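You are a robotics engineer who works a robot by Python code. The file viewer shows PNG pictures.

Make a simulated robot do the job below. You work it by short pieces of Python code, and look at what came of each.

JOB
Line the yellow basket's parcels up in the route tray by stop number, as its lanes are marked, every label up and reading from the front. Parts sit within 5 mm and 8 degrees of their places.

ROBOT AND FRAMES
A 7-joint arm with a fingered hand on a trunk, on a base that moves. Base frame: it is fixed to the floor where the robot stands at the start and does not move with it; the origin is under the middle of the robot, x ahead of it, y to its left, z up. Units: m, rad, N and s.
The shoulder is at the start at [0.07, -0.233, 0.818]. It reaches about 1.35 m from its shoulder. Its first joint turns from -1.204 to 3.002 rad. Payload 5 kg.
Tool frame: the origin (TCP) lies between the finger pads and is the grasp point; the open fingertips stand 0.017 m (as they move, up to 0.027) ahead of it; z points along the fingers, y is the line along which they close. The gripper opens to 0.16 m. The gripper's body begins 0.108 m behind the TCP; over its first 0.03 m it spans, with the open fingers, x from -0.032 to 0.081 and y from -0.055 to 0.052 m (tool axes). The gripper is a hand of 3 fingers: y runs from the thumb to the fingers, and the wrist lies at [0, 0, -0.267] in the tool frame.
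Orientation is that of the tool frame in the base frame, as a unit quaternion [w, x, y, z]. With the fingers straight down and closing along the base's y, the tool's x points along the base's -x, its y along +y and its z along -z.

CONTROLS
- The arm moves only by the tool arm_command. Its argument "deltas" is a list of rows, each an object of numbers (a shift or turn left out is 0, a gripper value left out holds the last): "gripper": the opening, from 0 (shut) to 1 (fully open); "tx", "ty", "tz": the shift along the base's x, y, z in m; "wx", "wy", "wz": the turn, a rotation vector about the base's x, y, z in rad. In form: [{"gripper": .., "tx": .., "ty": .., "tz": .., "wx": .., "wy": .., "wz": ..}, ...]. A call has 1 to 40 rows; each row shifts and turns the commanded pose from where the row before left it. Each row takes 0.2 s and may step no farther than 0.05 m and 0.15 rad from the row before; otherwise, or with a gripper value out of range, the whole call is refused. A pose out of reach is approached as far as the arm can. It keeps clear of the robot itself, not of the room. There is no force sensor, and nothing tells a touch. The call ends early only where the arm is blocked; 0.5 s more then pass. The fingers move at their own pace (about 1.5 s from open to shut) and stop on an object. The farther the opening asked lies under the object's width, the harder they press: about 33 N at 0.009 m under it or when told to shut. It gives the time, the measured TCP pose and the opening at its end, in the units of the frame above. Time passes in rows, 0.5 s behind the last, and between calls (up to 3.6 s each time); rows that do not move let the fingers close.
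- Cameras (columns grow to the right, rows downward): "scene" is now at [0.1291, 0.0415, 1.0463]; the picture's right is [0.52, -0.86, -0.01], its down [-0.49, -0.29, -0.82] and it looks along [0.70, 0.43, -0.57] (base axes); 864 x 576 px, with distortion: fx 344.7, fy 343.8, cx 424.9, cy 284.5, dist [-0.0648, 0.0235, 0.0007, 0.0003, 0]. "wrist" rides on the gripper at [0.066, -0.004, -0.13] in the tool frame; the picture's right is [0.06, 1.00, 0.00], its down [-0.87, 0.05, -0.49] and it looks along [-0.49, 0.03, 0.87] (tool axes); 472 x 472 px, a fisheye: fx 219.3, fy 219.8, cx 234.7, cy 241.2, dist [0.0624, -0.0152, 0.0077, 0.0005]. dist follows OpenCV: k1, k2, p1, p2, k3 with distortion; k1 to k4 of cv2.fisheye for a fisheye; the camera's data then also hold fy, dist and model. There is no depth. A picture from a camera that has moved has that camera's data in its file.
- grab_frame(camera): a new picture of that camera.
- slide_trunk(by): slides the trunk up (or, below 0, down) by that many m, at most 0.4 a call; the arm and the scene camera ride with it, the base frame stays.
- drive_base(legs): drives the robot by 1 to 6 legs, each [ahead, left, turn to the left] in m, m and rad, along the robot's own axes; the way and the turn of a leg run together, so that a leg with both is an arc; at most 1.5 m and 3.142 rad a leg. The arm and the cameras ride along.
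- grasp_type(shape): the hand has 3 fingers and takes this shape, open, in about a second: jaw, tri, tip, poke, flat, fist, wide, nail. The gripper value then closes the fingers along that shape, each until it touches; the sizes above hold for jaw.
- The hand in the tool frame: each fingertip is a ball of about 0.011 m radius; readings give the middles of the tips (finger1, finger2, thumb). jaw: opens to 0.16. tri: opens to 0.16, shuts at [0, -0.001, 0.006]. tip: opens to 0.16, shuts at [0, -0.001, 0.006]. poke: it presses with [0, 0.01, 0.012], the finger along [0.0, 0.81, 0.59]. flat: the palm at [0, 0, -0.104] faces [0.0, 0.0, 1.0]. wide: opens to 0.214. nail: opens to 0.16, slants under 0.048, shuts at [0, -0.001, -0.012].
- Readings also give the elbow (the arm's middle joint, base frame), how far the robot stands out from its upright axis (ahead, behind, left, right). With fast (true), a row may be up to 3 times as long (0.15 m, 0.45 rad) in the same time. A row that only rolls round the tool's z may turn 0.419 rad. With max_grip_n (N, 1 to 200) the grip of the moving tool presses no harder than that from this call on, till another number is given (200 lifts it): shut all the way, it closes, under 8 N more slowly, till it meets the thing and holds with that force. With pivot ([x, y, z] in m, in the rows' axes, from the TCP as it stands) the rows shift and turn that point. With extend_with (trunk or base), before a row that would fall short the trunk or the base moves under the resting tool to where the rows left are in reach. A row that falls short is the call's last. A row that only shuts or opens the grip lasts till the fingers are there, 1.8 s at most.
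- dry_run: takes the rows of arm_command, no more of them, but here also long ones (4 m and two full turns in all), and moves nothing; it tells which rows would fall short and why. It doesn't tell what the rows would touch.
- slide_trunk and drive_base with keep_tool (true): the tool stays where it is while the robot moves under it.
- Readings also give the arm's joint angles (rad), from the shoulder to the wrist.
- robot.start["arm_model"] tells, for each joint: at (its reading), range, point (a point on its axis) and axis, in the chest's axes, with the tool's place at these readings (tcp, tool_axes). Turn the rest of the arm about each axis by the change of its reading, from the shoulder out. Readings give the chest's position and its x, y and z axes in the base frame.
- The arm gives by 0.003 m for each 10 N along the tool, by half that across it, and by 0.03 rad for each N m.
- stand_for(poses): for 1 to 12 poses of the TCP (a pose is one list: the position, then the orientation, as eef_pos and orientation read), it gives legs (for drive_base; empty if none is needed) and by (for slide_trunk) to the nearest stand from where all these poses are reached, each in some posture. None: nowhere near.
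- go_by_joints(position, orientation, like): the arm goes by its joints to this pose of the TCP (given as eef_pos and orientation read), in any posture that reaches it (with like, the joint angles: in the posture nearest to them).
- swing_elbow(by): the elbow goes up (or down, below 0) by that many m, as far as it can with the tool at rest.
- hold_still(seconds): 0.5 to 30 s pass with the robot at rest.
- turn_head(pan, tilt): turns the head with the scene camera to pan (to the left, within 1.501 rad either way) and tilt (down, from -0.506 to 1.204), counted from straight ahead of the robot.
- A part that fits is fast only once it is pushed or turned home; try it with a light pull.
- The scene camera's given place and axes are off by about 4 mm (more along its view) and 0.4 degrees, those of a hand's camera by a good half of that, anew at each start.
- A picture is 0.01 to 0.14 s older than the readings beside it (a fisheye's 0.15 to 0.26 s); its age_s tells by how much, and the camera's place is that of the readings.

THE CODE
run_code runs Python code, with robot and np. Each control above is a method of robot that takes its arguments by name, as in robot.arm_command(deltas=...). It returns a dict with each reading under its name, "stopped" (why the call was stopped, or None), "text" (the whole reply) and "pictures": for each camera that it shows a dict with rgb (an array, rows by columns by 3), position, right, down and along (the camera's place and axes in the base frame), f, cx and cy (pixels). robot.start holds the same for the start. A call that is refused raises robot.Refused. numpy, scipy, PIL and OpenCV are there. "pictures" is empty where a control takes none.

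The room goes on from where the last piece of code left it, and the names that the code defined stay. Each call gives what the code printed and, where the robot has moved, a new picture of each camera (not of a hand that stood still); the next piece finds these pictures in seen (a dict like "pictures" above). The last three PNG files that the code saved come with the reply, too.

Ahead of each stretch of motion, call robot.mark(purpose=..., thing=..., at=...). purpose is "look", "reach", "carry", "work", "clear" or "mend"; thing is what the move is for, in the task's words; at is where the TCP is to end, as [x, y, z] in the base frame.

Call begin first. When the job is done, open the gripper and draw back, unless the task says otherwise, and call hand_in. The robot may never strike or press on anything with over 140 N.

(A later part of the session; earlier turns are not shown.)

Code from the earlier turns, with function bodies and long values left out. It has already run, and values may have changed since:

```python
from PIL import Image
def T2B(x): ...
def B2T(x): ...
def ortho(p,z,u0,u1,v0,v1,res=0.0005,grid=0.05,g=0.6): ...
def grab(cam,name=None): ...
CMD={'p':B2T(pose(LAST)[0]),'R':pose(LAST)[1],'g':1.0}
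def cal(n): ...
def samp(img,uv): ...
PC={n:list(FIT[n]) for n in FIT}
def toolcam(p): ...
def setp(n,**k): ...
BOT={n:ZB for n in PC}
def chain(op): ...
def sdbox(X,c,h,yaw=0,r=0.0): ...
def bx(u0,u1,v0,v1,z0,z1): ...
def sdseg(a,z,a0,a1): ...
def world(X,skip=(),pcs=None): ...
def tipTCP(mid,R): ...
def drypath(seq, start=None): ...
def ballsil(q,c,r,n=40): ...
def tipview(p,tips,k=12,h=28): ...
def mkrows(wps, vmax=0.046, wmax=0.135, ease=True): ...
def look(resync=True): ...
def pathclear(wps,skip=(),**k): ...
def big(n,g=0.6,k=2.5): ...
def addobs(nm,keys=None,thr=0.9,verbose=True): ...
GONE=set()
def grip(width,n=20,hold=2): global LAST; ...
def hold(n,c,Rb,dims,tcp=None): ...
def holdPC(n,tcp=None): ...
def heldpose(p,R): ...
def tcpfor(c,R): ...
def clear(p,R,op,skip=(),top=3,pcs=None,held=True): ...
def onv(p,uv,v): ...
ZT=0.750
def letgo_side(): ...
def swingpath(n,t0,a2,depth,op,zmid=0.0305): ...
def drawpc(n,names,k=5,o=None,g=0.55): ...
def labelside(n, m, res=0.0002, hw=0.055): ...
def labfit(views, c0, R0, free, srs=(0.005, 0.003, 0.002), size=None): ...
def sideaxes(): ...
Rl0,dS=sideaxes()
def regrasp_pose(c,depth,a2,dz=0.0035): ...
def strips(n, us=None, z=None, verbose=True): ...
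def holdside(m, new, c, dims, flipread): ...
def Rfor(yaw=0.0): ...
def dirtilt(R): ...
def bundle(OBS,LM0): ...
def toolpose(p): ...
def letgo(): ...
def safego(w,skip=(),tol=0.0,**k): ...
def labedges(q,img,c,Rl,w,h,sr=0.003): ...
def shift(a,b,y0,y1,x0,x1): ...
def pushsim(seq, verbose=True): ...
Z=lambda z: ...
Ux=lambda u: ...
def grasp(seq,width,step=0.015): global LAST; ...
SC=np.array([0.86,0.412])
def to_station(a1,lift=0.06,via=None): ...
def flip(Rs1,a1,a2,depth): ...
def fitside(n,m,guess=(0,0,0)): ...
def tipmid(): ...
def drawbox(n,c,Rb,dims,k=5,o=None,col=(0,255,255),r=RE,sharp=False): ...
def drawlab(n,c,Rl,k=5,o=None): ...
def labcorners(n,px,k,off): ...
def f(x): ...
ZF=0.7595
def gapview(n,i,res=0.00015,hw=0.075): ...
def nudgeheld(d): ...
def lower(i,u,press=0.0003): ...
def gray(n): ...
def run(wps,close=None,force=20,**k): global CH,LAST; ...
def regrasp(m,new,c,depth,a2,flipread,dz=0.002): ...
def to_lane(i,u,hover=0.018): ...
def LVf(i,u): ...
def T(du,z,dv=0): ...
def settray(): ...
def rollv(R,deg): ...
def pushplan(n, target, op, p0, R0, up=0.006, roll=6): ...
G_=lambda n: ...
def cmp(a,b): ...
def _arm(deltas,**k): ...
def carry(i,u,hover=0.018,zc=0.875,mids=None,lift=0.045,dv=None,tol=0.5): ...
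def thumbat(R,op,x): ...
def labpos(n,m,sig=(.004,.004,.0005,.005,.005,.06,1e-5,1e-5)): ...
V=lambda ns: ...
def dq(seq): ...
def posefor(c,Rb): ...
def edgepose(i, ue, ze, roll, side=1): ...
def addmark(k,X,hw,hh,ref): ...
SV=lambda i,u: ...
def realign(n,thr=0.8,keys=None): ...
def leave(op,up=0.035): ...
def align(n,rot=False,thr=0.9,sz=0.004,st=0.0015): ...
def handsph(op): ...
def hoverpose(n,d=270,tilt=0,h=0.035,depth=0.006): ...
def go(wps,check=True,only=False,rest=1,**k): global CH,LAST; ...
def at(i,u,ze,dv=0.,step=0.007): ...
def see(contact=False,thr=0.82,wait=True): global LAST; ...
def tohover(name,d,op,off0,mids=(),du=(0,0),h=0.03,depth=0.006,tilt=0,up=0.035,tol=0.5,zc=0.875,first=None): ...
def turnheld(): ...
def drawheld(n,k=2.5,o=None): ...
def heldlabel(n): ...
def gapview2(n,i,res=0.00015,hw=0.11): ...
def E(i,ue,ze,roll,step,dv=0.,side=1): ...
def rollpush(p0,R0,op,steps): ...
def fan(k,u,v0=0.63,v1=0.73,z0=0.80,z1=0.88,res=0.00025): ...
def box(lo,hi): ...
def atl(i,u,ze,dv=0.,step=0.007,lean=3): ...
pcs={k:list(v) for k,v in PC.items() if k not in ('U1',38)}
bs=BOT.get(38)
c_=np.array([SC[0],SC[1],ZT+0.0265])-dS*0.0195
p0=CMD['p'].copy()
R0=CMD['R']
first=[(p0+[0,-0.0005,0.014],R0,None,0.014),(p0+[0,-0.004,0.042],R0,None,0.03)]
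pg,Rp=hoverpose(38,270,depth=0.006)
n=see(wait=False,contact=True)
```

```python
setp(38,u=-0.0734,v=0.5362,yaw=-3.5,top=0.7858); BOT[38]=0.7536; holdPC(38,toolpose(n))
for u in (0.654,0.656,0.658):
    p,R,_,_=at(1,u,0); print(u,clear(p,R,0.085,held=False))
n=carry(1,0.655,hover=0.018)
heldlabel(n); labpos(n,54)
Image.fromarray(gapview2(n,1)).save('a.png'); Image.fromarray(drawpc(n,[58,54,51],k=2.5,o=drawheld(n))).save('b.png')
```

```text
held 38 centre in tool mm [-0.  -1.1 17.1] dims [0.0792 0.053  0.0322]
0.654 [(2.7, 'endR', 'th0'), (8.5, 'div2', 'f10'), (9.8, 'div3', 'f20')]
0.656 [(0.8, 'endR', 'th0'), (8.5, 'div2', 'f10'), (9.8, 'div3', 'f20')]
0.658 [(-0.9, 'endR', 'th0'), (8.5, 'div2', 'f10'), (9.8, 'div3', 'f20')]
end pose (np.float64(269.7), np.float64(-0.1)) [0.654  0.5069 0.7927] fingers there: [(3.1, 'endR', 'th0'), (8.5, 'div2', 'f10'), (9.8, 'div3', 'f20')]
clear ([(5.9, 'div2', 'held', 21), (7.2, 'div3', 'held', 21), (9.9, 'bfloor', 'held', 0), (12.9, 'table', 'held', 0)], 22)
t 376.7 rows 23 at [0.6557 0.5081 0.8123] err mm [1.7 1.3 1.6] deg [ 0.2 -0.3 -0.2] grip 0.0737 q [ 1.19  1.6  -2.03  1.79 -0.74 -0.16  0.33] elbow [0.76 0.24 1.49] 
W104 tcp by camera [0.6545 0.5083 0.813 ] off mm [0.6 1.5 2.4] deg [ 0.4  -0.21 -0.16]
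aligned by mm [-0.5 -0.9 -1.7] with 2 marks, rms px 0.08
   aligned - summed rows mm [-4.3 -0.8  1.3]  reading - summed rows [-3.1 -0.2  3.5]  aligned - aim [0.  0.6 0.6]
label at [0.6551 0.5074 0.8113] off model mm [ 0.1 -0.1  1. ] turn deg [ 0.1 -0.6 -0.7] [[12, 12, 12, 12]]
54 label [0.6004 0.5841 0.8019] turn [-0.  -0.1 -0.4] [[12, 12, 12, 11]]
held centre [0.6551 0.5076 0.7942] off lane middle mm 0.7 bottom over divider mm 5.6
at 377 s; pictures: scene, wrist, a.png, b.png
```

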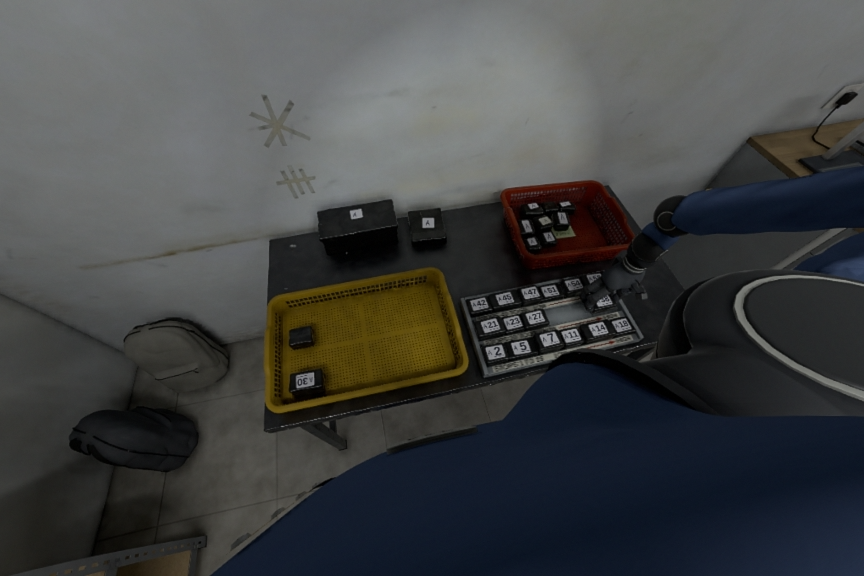

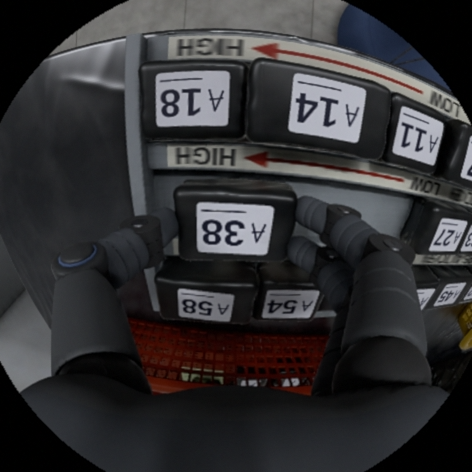

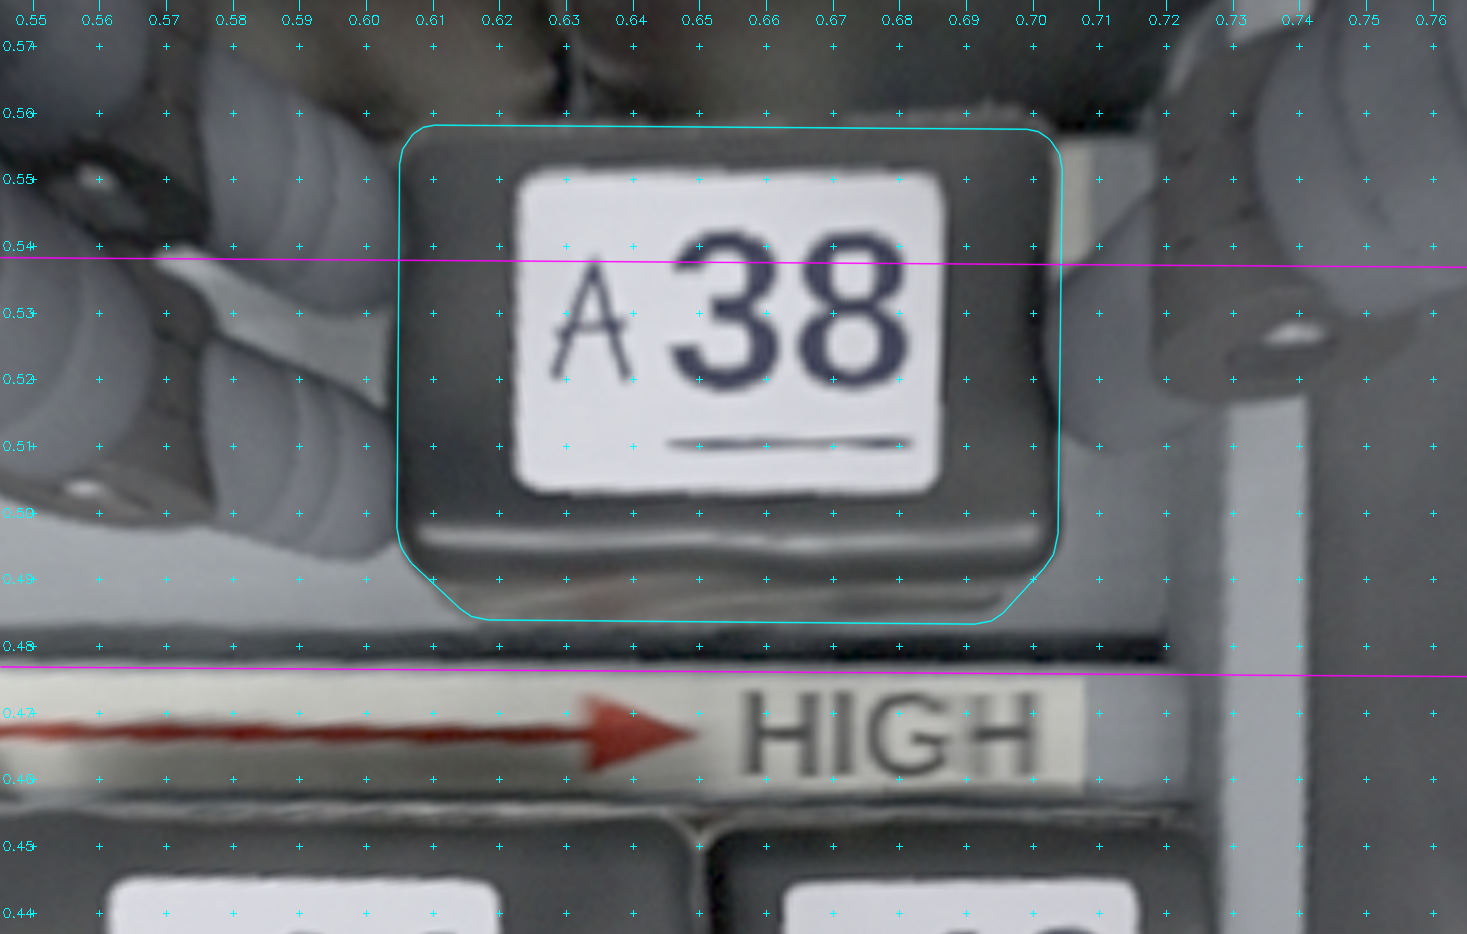

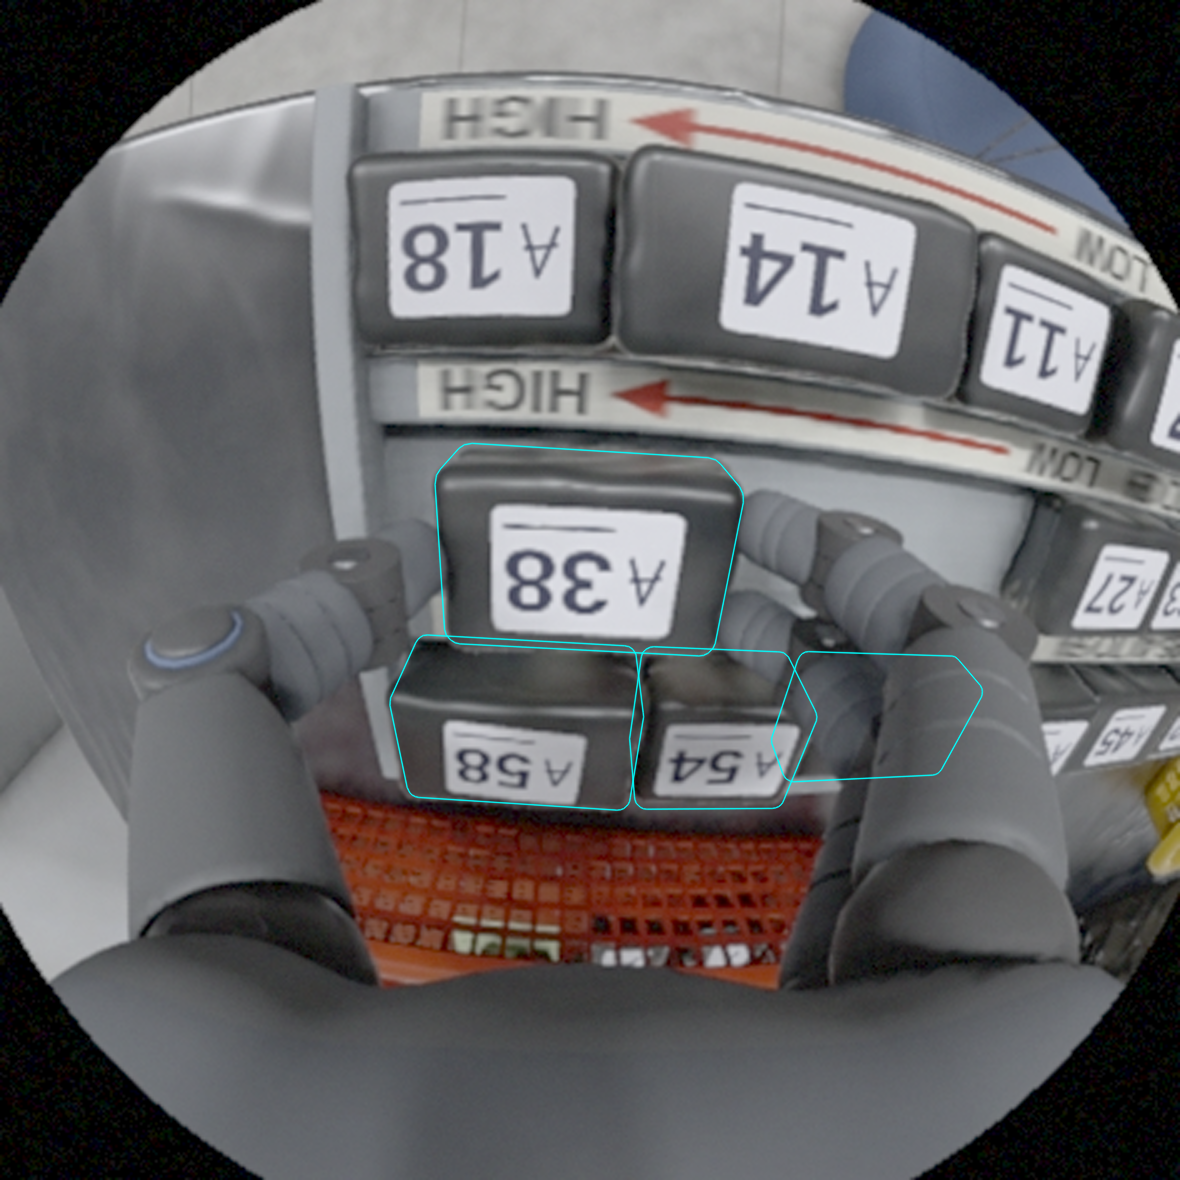

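```python
nudgeheld([0,0,0.0004])
robot.mark(purpose='carry',thing='parcel 38',at=T2B(at(1,0.655,0)[0]).round(3).tolist())
go([at(1,0.655,0.010,0.0005,0.009),at(1,0.655,0.0,0.0005,0.006)],ease=False)
n=see(contact=True); heldlabel(n)
Image.fromarray(drawheld(n)).save('b.png')
```

```text
t 378.9 rows 5 at [0.6555 0.5073 0.7924] err mm [ 1.6 -0.1  0.1] deg [-0.2 -0.1  0.3] grip 0.0739 q [ 1.16  1.56 -2.04  1.76 -0.7  -0.15  0.33] elbow [0.76 0.26 1.48] 
W105 tcp by camera [0.6538 0.5067 0.7916] off mm [-0.2 -0.6 -0.6] deg [-0.29 -0.08  0.34]
aligned by mm [-0.3 -0.1 -0. ] with 1 marks, rms px 0.01
   aligned - summed rows mm [-4.8 -1.5  0.7]  reading - summed rows [-2.7 -0.9  1.5]  aligned - aim [-0.5 -0.7 -0.7]
label at [0.6546 0.5066 0.7917] off model mm [ 0.1 -0.1  0.6] turn deg [-0.6 -0.4 -0.2] [[12, 12, 12, 12]]
at 379 s; pictures: scene, wrist, b.png
```

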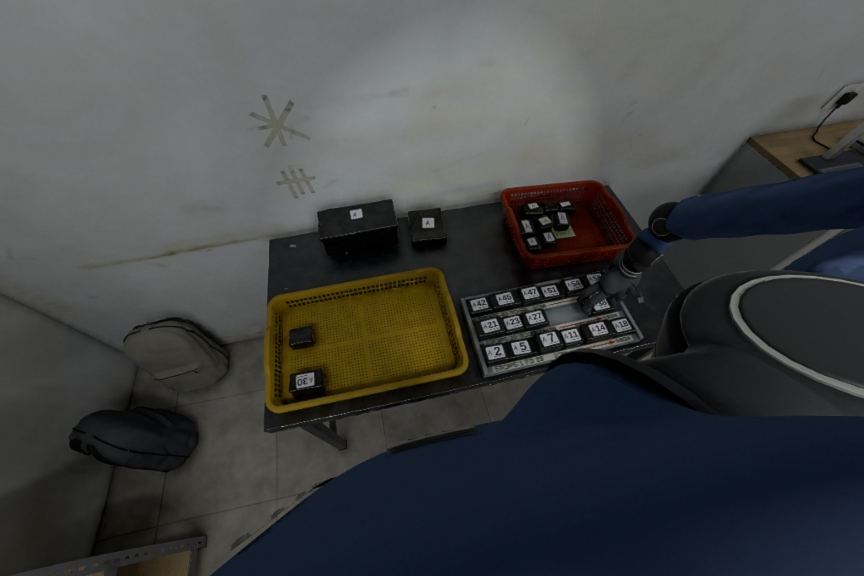

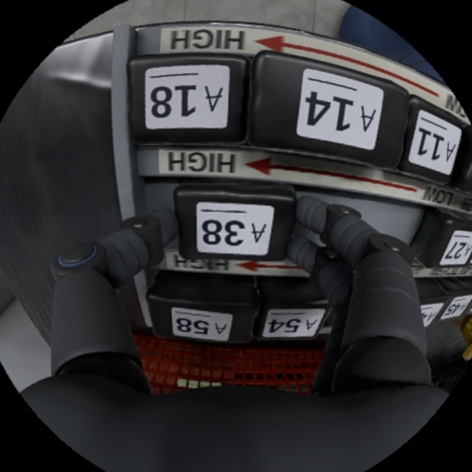

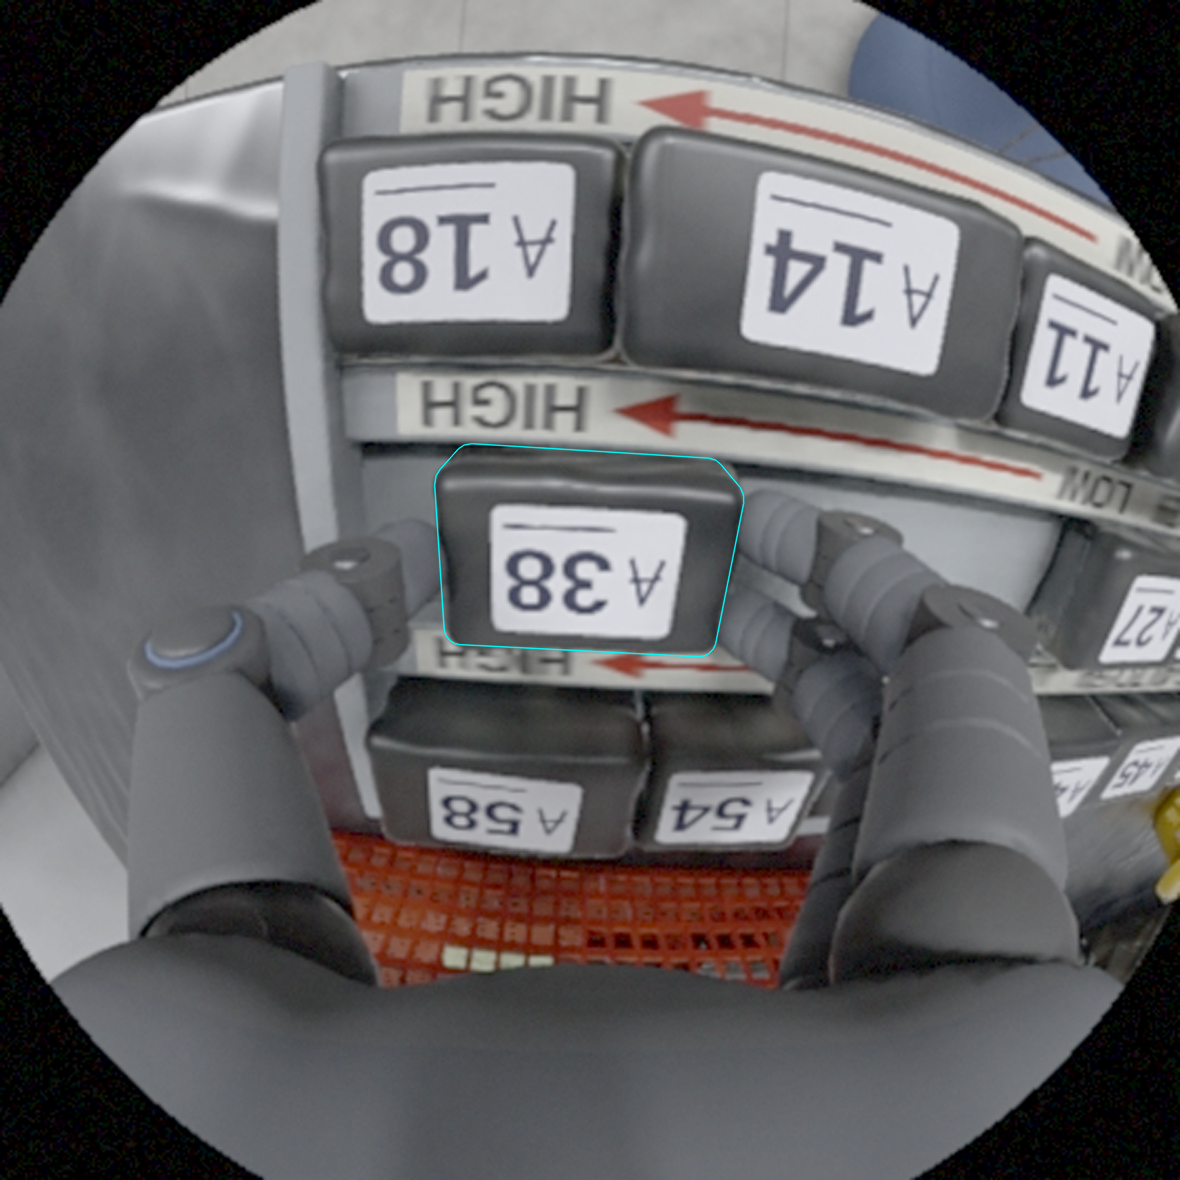

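```python
leave(0.085); setp(38,u=0.6547,v=0.5068)
pg,Rp=hoverpose('U1',270,15,depth=0.0095)
for du in (0,0.002,0.003): print(du,clear(pg+[du,0.0035,0],Rp,0.079))
n=tohover('U1',270,0.079,np.array([-0.004,-0.001,0.0007]),du=(0.002,0.0035),h=0.042,depth=0.0095,tilt=15,zc=0.88)
Image.fromarray(drawpc(n,[30,'U1'],k=2.5)).save('a.png')
o=ortho(cal(n),0.79,-0.33,-0.18,0.55,0.67,res=0.00015,grid=0.01,g=0.5); Image.fromarray(o).save('b.png'); print(B2T(cal(n)['position']))
```

```text
t 380.4 grip 0.0841 tips [[0.0148, 0.0527, 0.0058], [-0.0149, 0.0532, 0.0055], [0.0002, -0.0542, 0.0052]] 
0 [(-2.2, 'wall', 'f21'), (1.1, 'rimL', 'f21'), (1.9, 'hanL', 'f21')]
0.002 [(-0.4, 'wall', 'f21'), (3.1, 'rimL', 'f21'), (3.9, 'hanL', 'f21')]
0.003 [(0.6, 'wall', 'f21'), (3.8, 'U1', 'f10'), (4.1, 'rimL', 'f21')]
clear ([(4.0, 38, 'f10', 0), (5.7, 'endR', 'th0', 0), (13.0, 'hanL', 'f21', 25), (15.5, 'div2', 'f10', 0)], 26)
t 386.7 rows 27 at [-0.2522  0.6142  0.8303] err mm [ 1.1  1.  -0.4] deg [-0.5  0.1  0. ] grip 0.0787 q [ 1.28  0.11 -1.88  1.36 -1.21  0.05  1.45] elbow [0.14 0.65 1.35] 
W106 tcp by camera [-0.2536  0.6136  0.8297] off mm [-0.6  0.6 -0.4] deg [-0.42  0.05  0.05]
aligned by mm [-0.2 -0.6  0.4] with 1 marks, rms px 0.02
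   aligned - summed rows mm [-4.7 -1.   0.8]  reading - summed rows [-3.2  0.3  1. ]  aligned - aim [-0.7  0.   0.1]
[-0.2496  0.5858  0.9694]
at 387 s; pictures: scene, wrist, a.png, b.png
```

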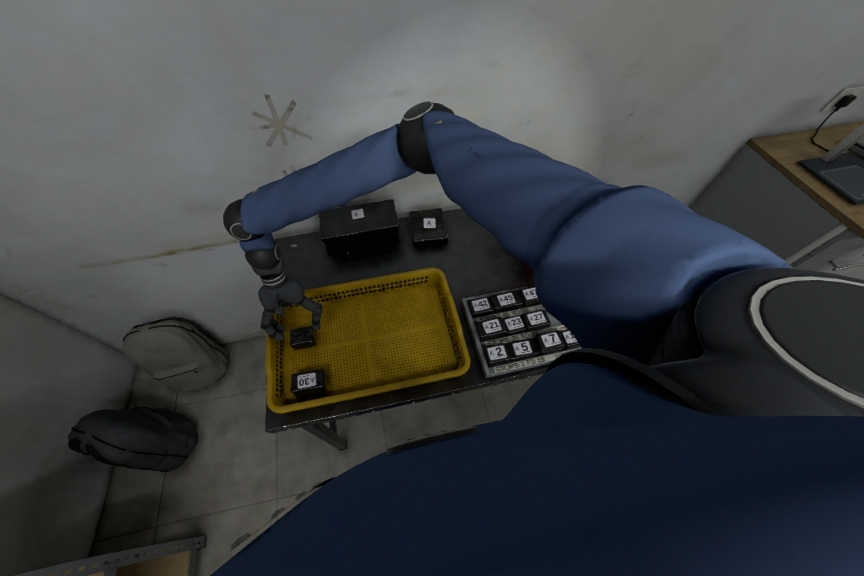

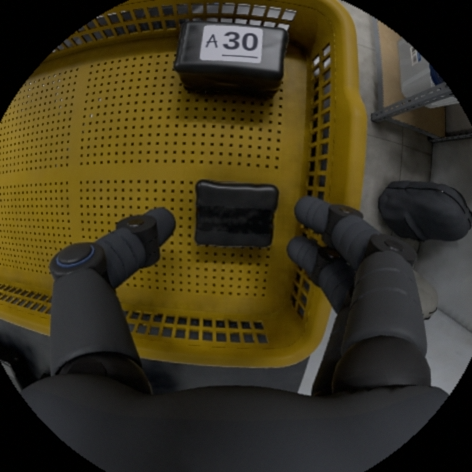

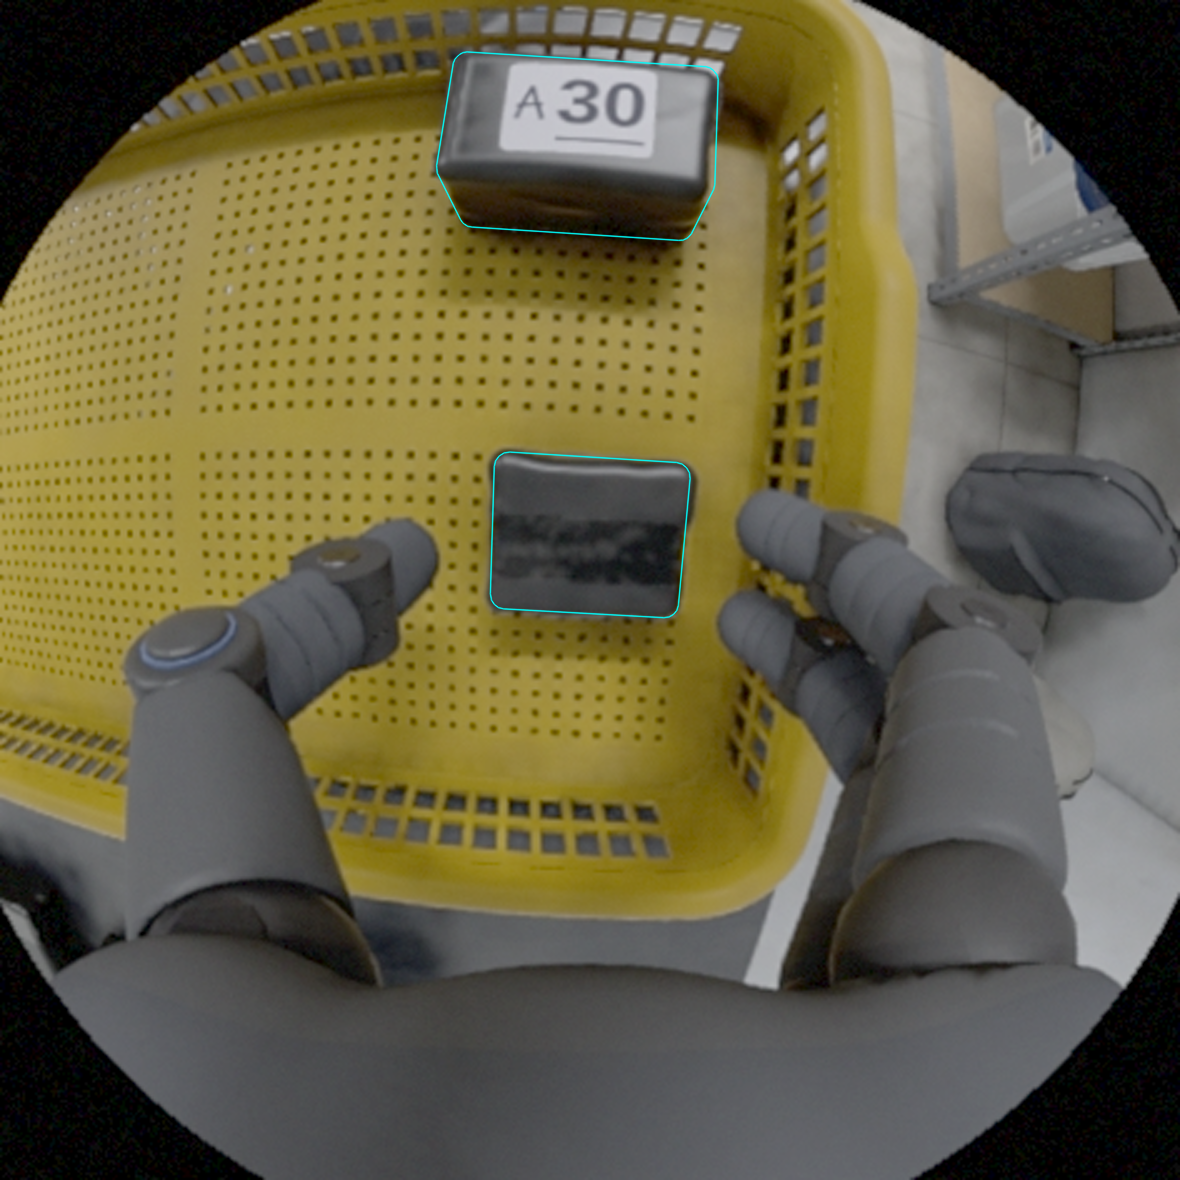

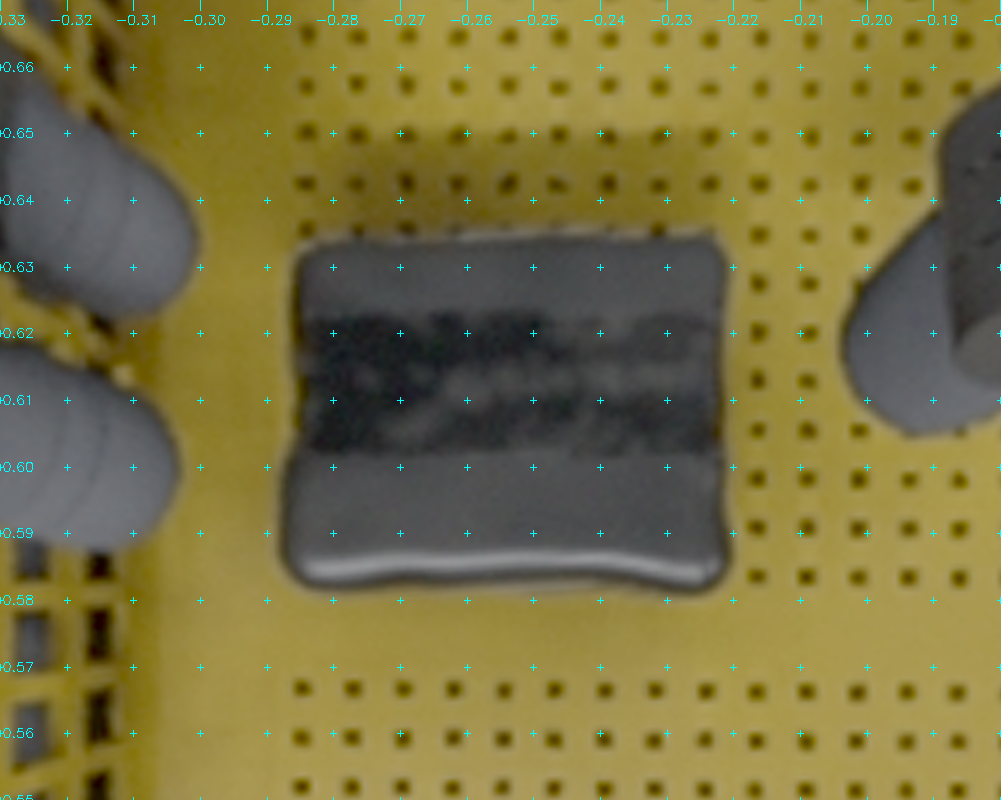

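```python
setp('U1',u=-0.2537,v=0.6083,yaw=0.3,L=0.0655)
pg,Rp=hoverpose('U1',270,15,depth=0.0095); pg=pg+[0.0022,0.0035,0]; print(clear(pg,Rp,0.0755))
robot.mark(purpose='reach',thing='label-down parcel',at=T2B(pg).round(3).tolist())
r=run([(pg+Z(0.016),Rp,0.0755,0.014),(pg,Rp,None,0.007)],close=0.054)
n=see(wait=False,contact=True)
Image.fromarray(drawpc(n,[30,'U1'],k=2.5)).save('a.png')
o=ortho(cal(n),0.79,-0.33,-0.18,0.55,0.67,res=0.00015,grid=0.01,g=0.5); Image.fromarray(o).save('b.png'); print(toolpose(n)[0])
```

```text
[(0.7, 'wall', 'f21'), (2.6, 'U1', 'f10'), (4.4, 'rimL', 'f21')]
t 389.4 rows 8 at [-0.2512  0.6151  0.7882] grip 0.0633 tips [[15.3, 41.2, 5.3], [-15.1, 42.0, 6.2], [0.1, -43.1, 5.5]] q [ 1.24  0.09 -1.9   1.29 -1.18  0.04  1.4 ] 
W107 tcp by camera [-0.2519  0.6141  0.7884] off mm [0.6 0.8 0.3] deg [0.16 0.12 0.17]
no marks
   aligned - summed rows mm [-4.1 -0.2  1.1]  reading - summed rows [-3.4  0.8  0.9]  aligned - aim [0.6 0.8 0.3]
[-0.2519  0.6141  0.7884]
at 389 s; pictures: scene, wrist, a.png, b.png
```

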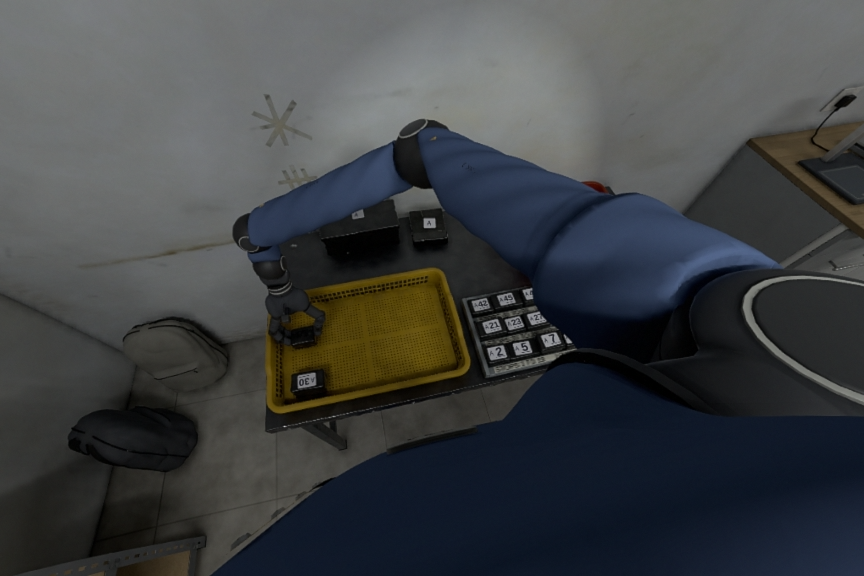

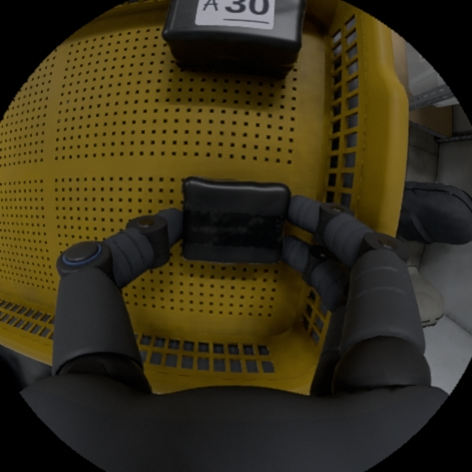

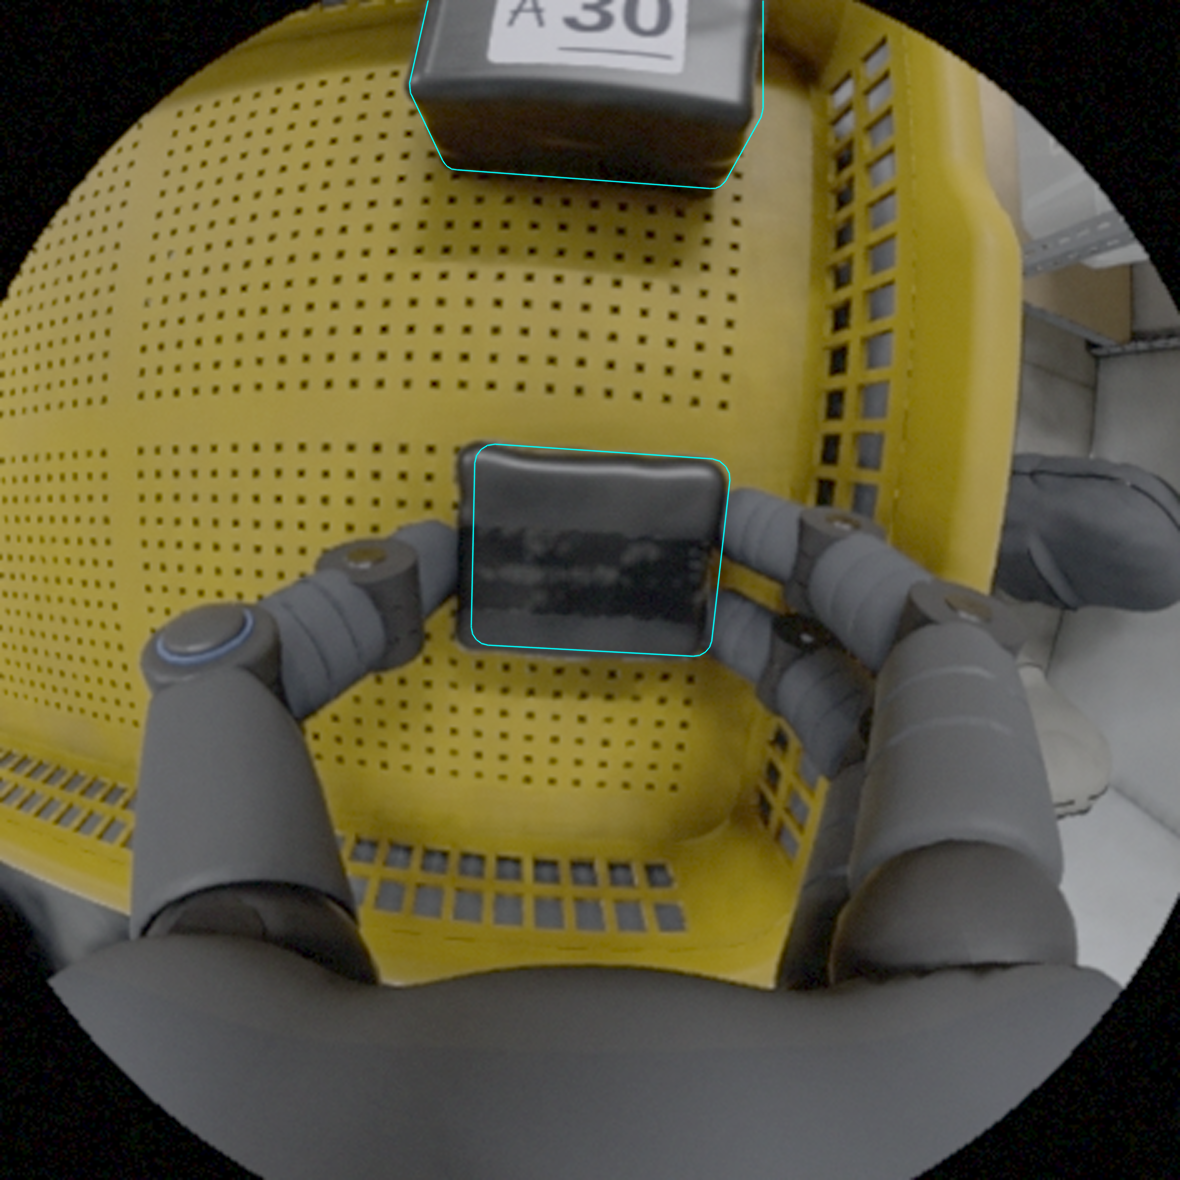

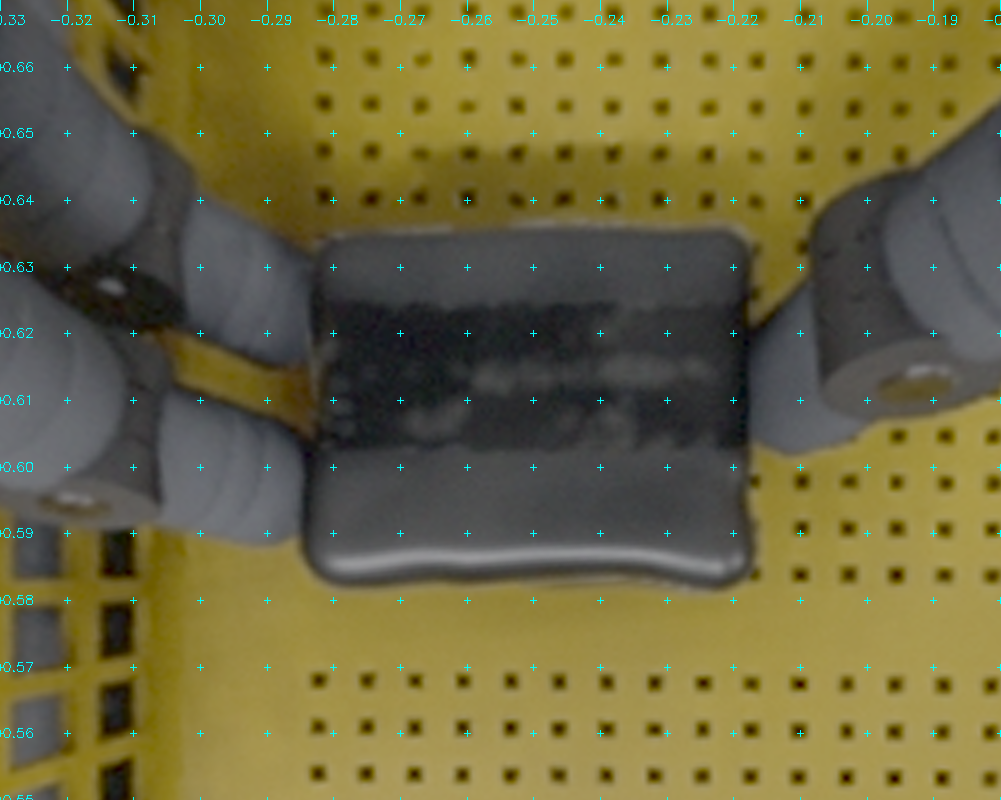

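```python
setp('U1',u=-0.2507,v=0.609,yaw=0.4,L=0.067,top=0.7932); holdPC('U1',toolpose(n))
Rs1,n=to_station(15)
Image.fromarray(drawheld(n)).save('a.png')
```

```text
held U1 centre in tool mm [ 1.  -1.2 16.1] dims [0.067  0.053  0.0402]
fingers at rest: [(4.6, 'table', 'f10'), (87.1, 'endR', 'f20')]
clear ([(6.0, 'bfloor', 'held', 0), (9.0, 'table', 'held', 0), (9.4, 'wall', 'f21', 0), (11.4, 'hanL', 'f21', 0)], 32)
t 399.1 rows 33 at [0.8708 0.401  0.7934] err mm [ 3.8 -0.3 -2.3] deg [ 0.5  0.2 -0.2] grip 0.0618 q [-0.34  0.89 -0.2   0.28  0.7   1.78 -0.19] elbow [0.66 0.12 1.17] 
W108 tcp by camera [0.8704 0.3994 0.7942] off mm [ 3.4 -2.  -1.4] deg [ 0.46  0.28 -0.1 ]
at 399 s; pictures: scene, wrist, a.png
```

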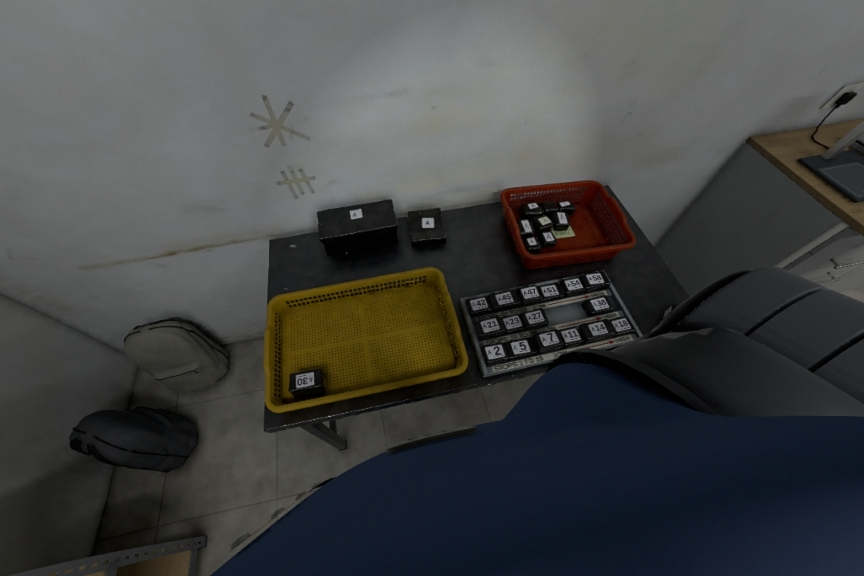

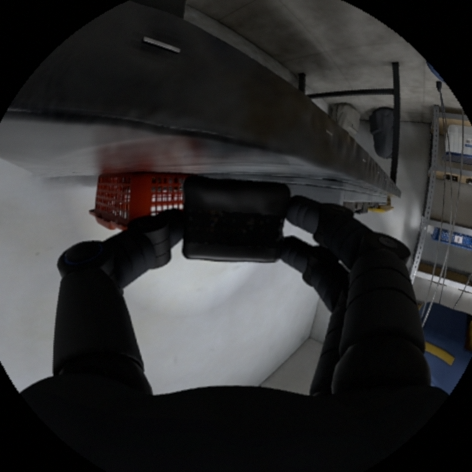

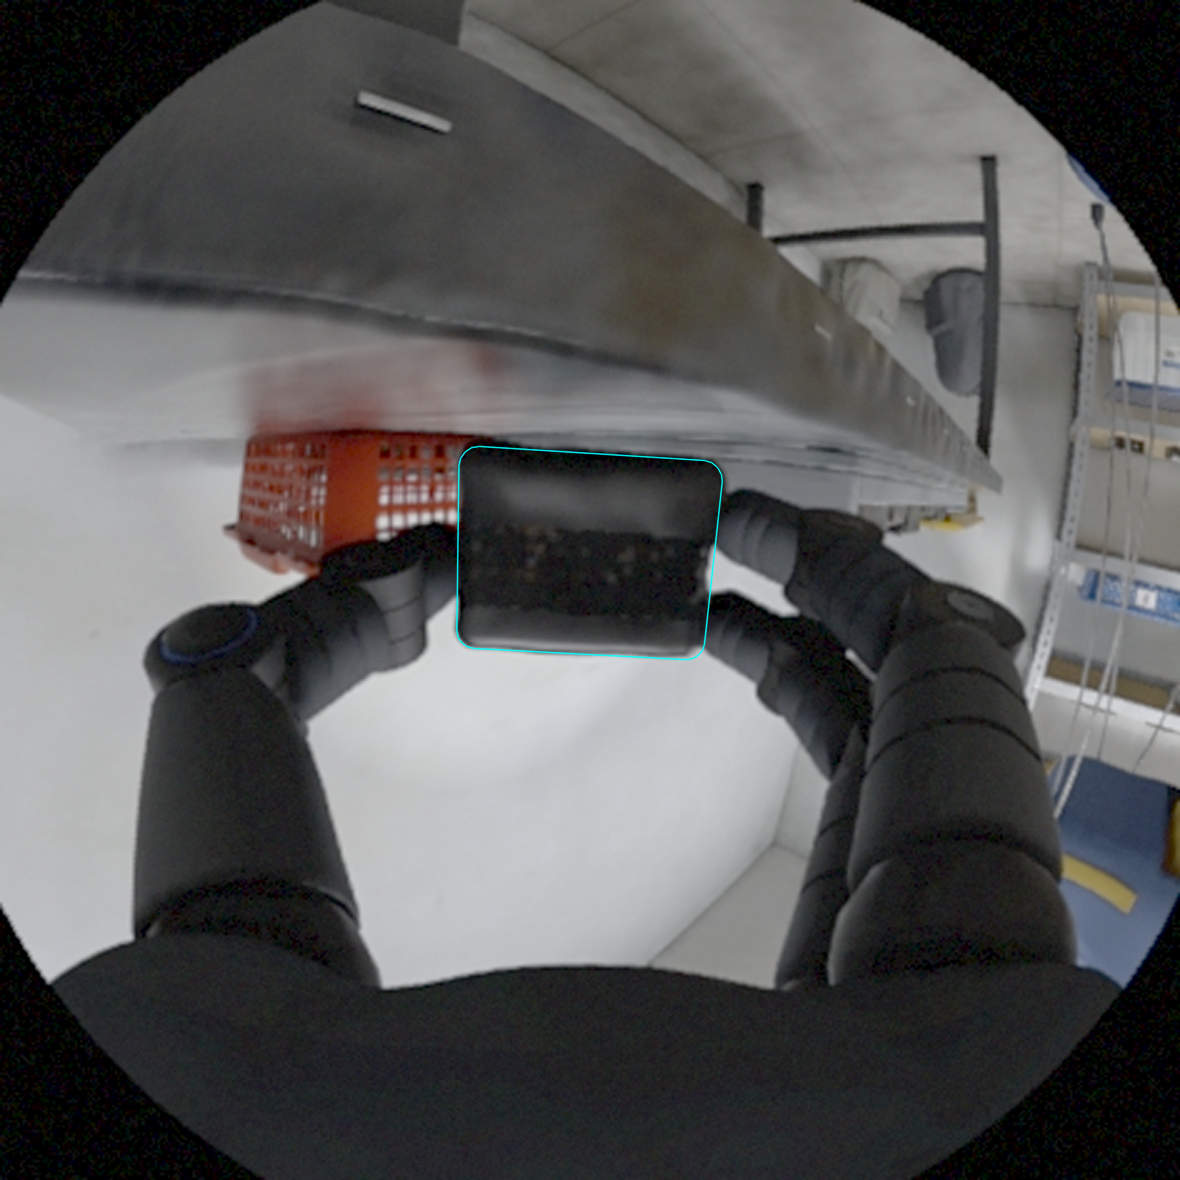

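```python
n=flip(Rs1,15,69,0.009)
c,Rl=fitside(n,'U1')
Image.fromarray(labelside(n,'U1')).save('a.png'); Image.fromarray(big(n,0.55,2.5)).save('b.png')
```

```text
t 400.0 rows 3 at [0.8712 0.4023 0.7835] err mm [0.8 2.9 2.3] deg [ 0.1 -0.2 -0.2] grip 0.0619 q [-0.32  0.9  -0.26  0.27  0.56  1.76 -0.33] elbow [0.65 0.13 1.17] 
W109 tcp by camera [0.8715 0.4004 0.7819] off mm [1.1 1.  0.7] deg [ 0.01 -0.19  0.03]
t 401.4 grip 0.0876 tips [[0.0149, 0.0549, 0.0057], [-0.0149, 0.0552, 0.0058], [-0.0001, -0.0566, 0.0054]] 
clear ([(1.8, 58, 'wrist', 19), (3.4, 'table', 'f20', 19), (4.9, 'endR', 'palm', 19), (9.1, 'U1', 'f10', 19)], 20)
t 408.1 rows 21 at [0.8488 0.4231 0.7825] err mm [-4.   1.4  1.9] deg [-0.4 -0.2 -0.1] grip 0.0879 q [ 1.03  0.92 -2.4   1.   -1.47 -0.07 -0.26] elbow [0.57 0.49 1.31] 
W110 tcp by camera [0.8479 0.4229 0.7809] off mm [-4.9  1.2  0.3] deg [-0.37 -0.14  0.07]
label off (side, up, nearer) mm [ 0.9 -2.1  1.2] centre [0.8459 0.4265 0.7744] turn [ 0.  -0.1 -3.9] [[12, 12, 12, 12]]
at 408 s; pictures: scene, wrist, a.png, b.png
```

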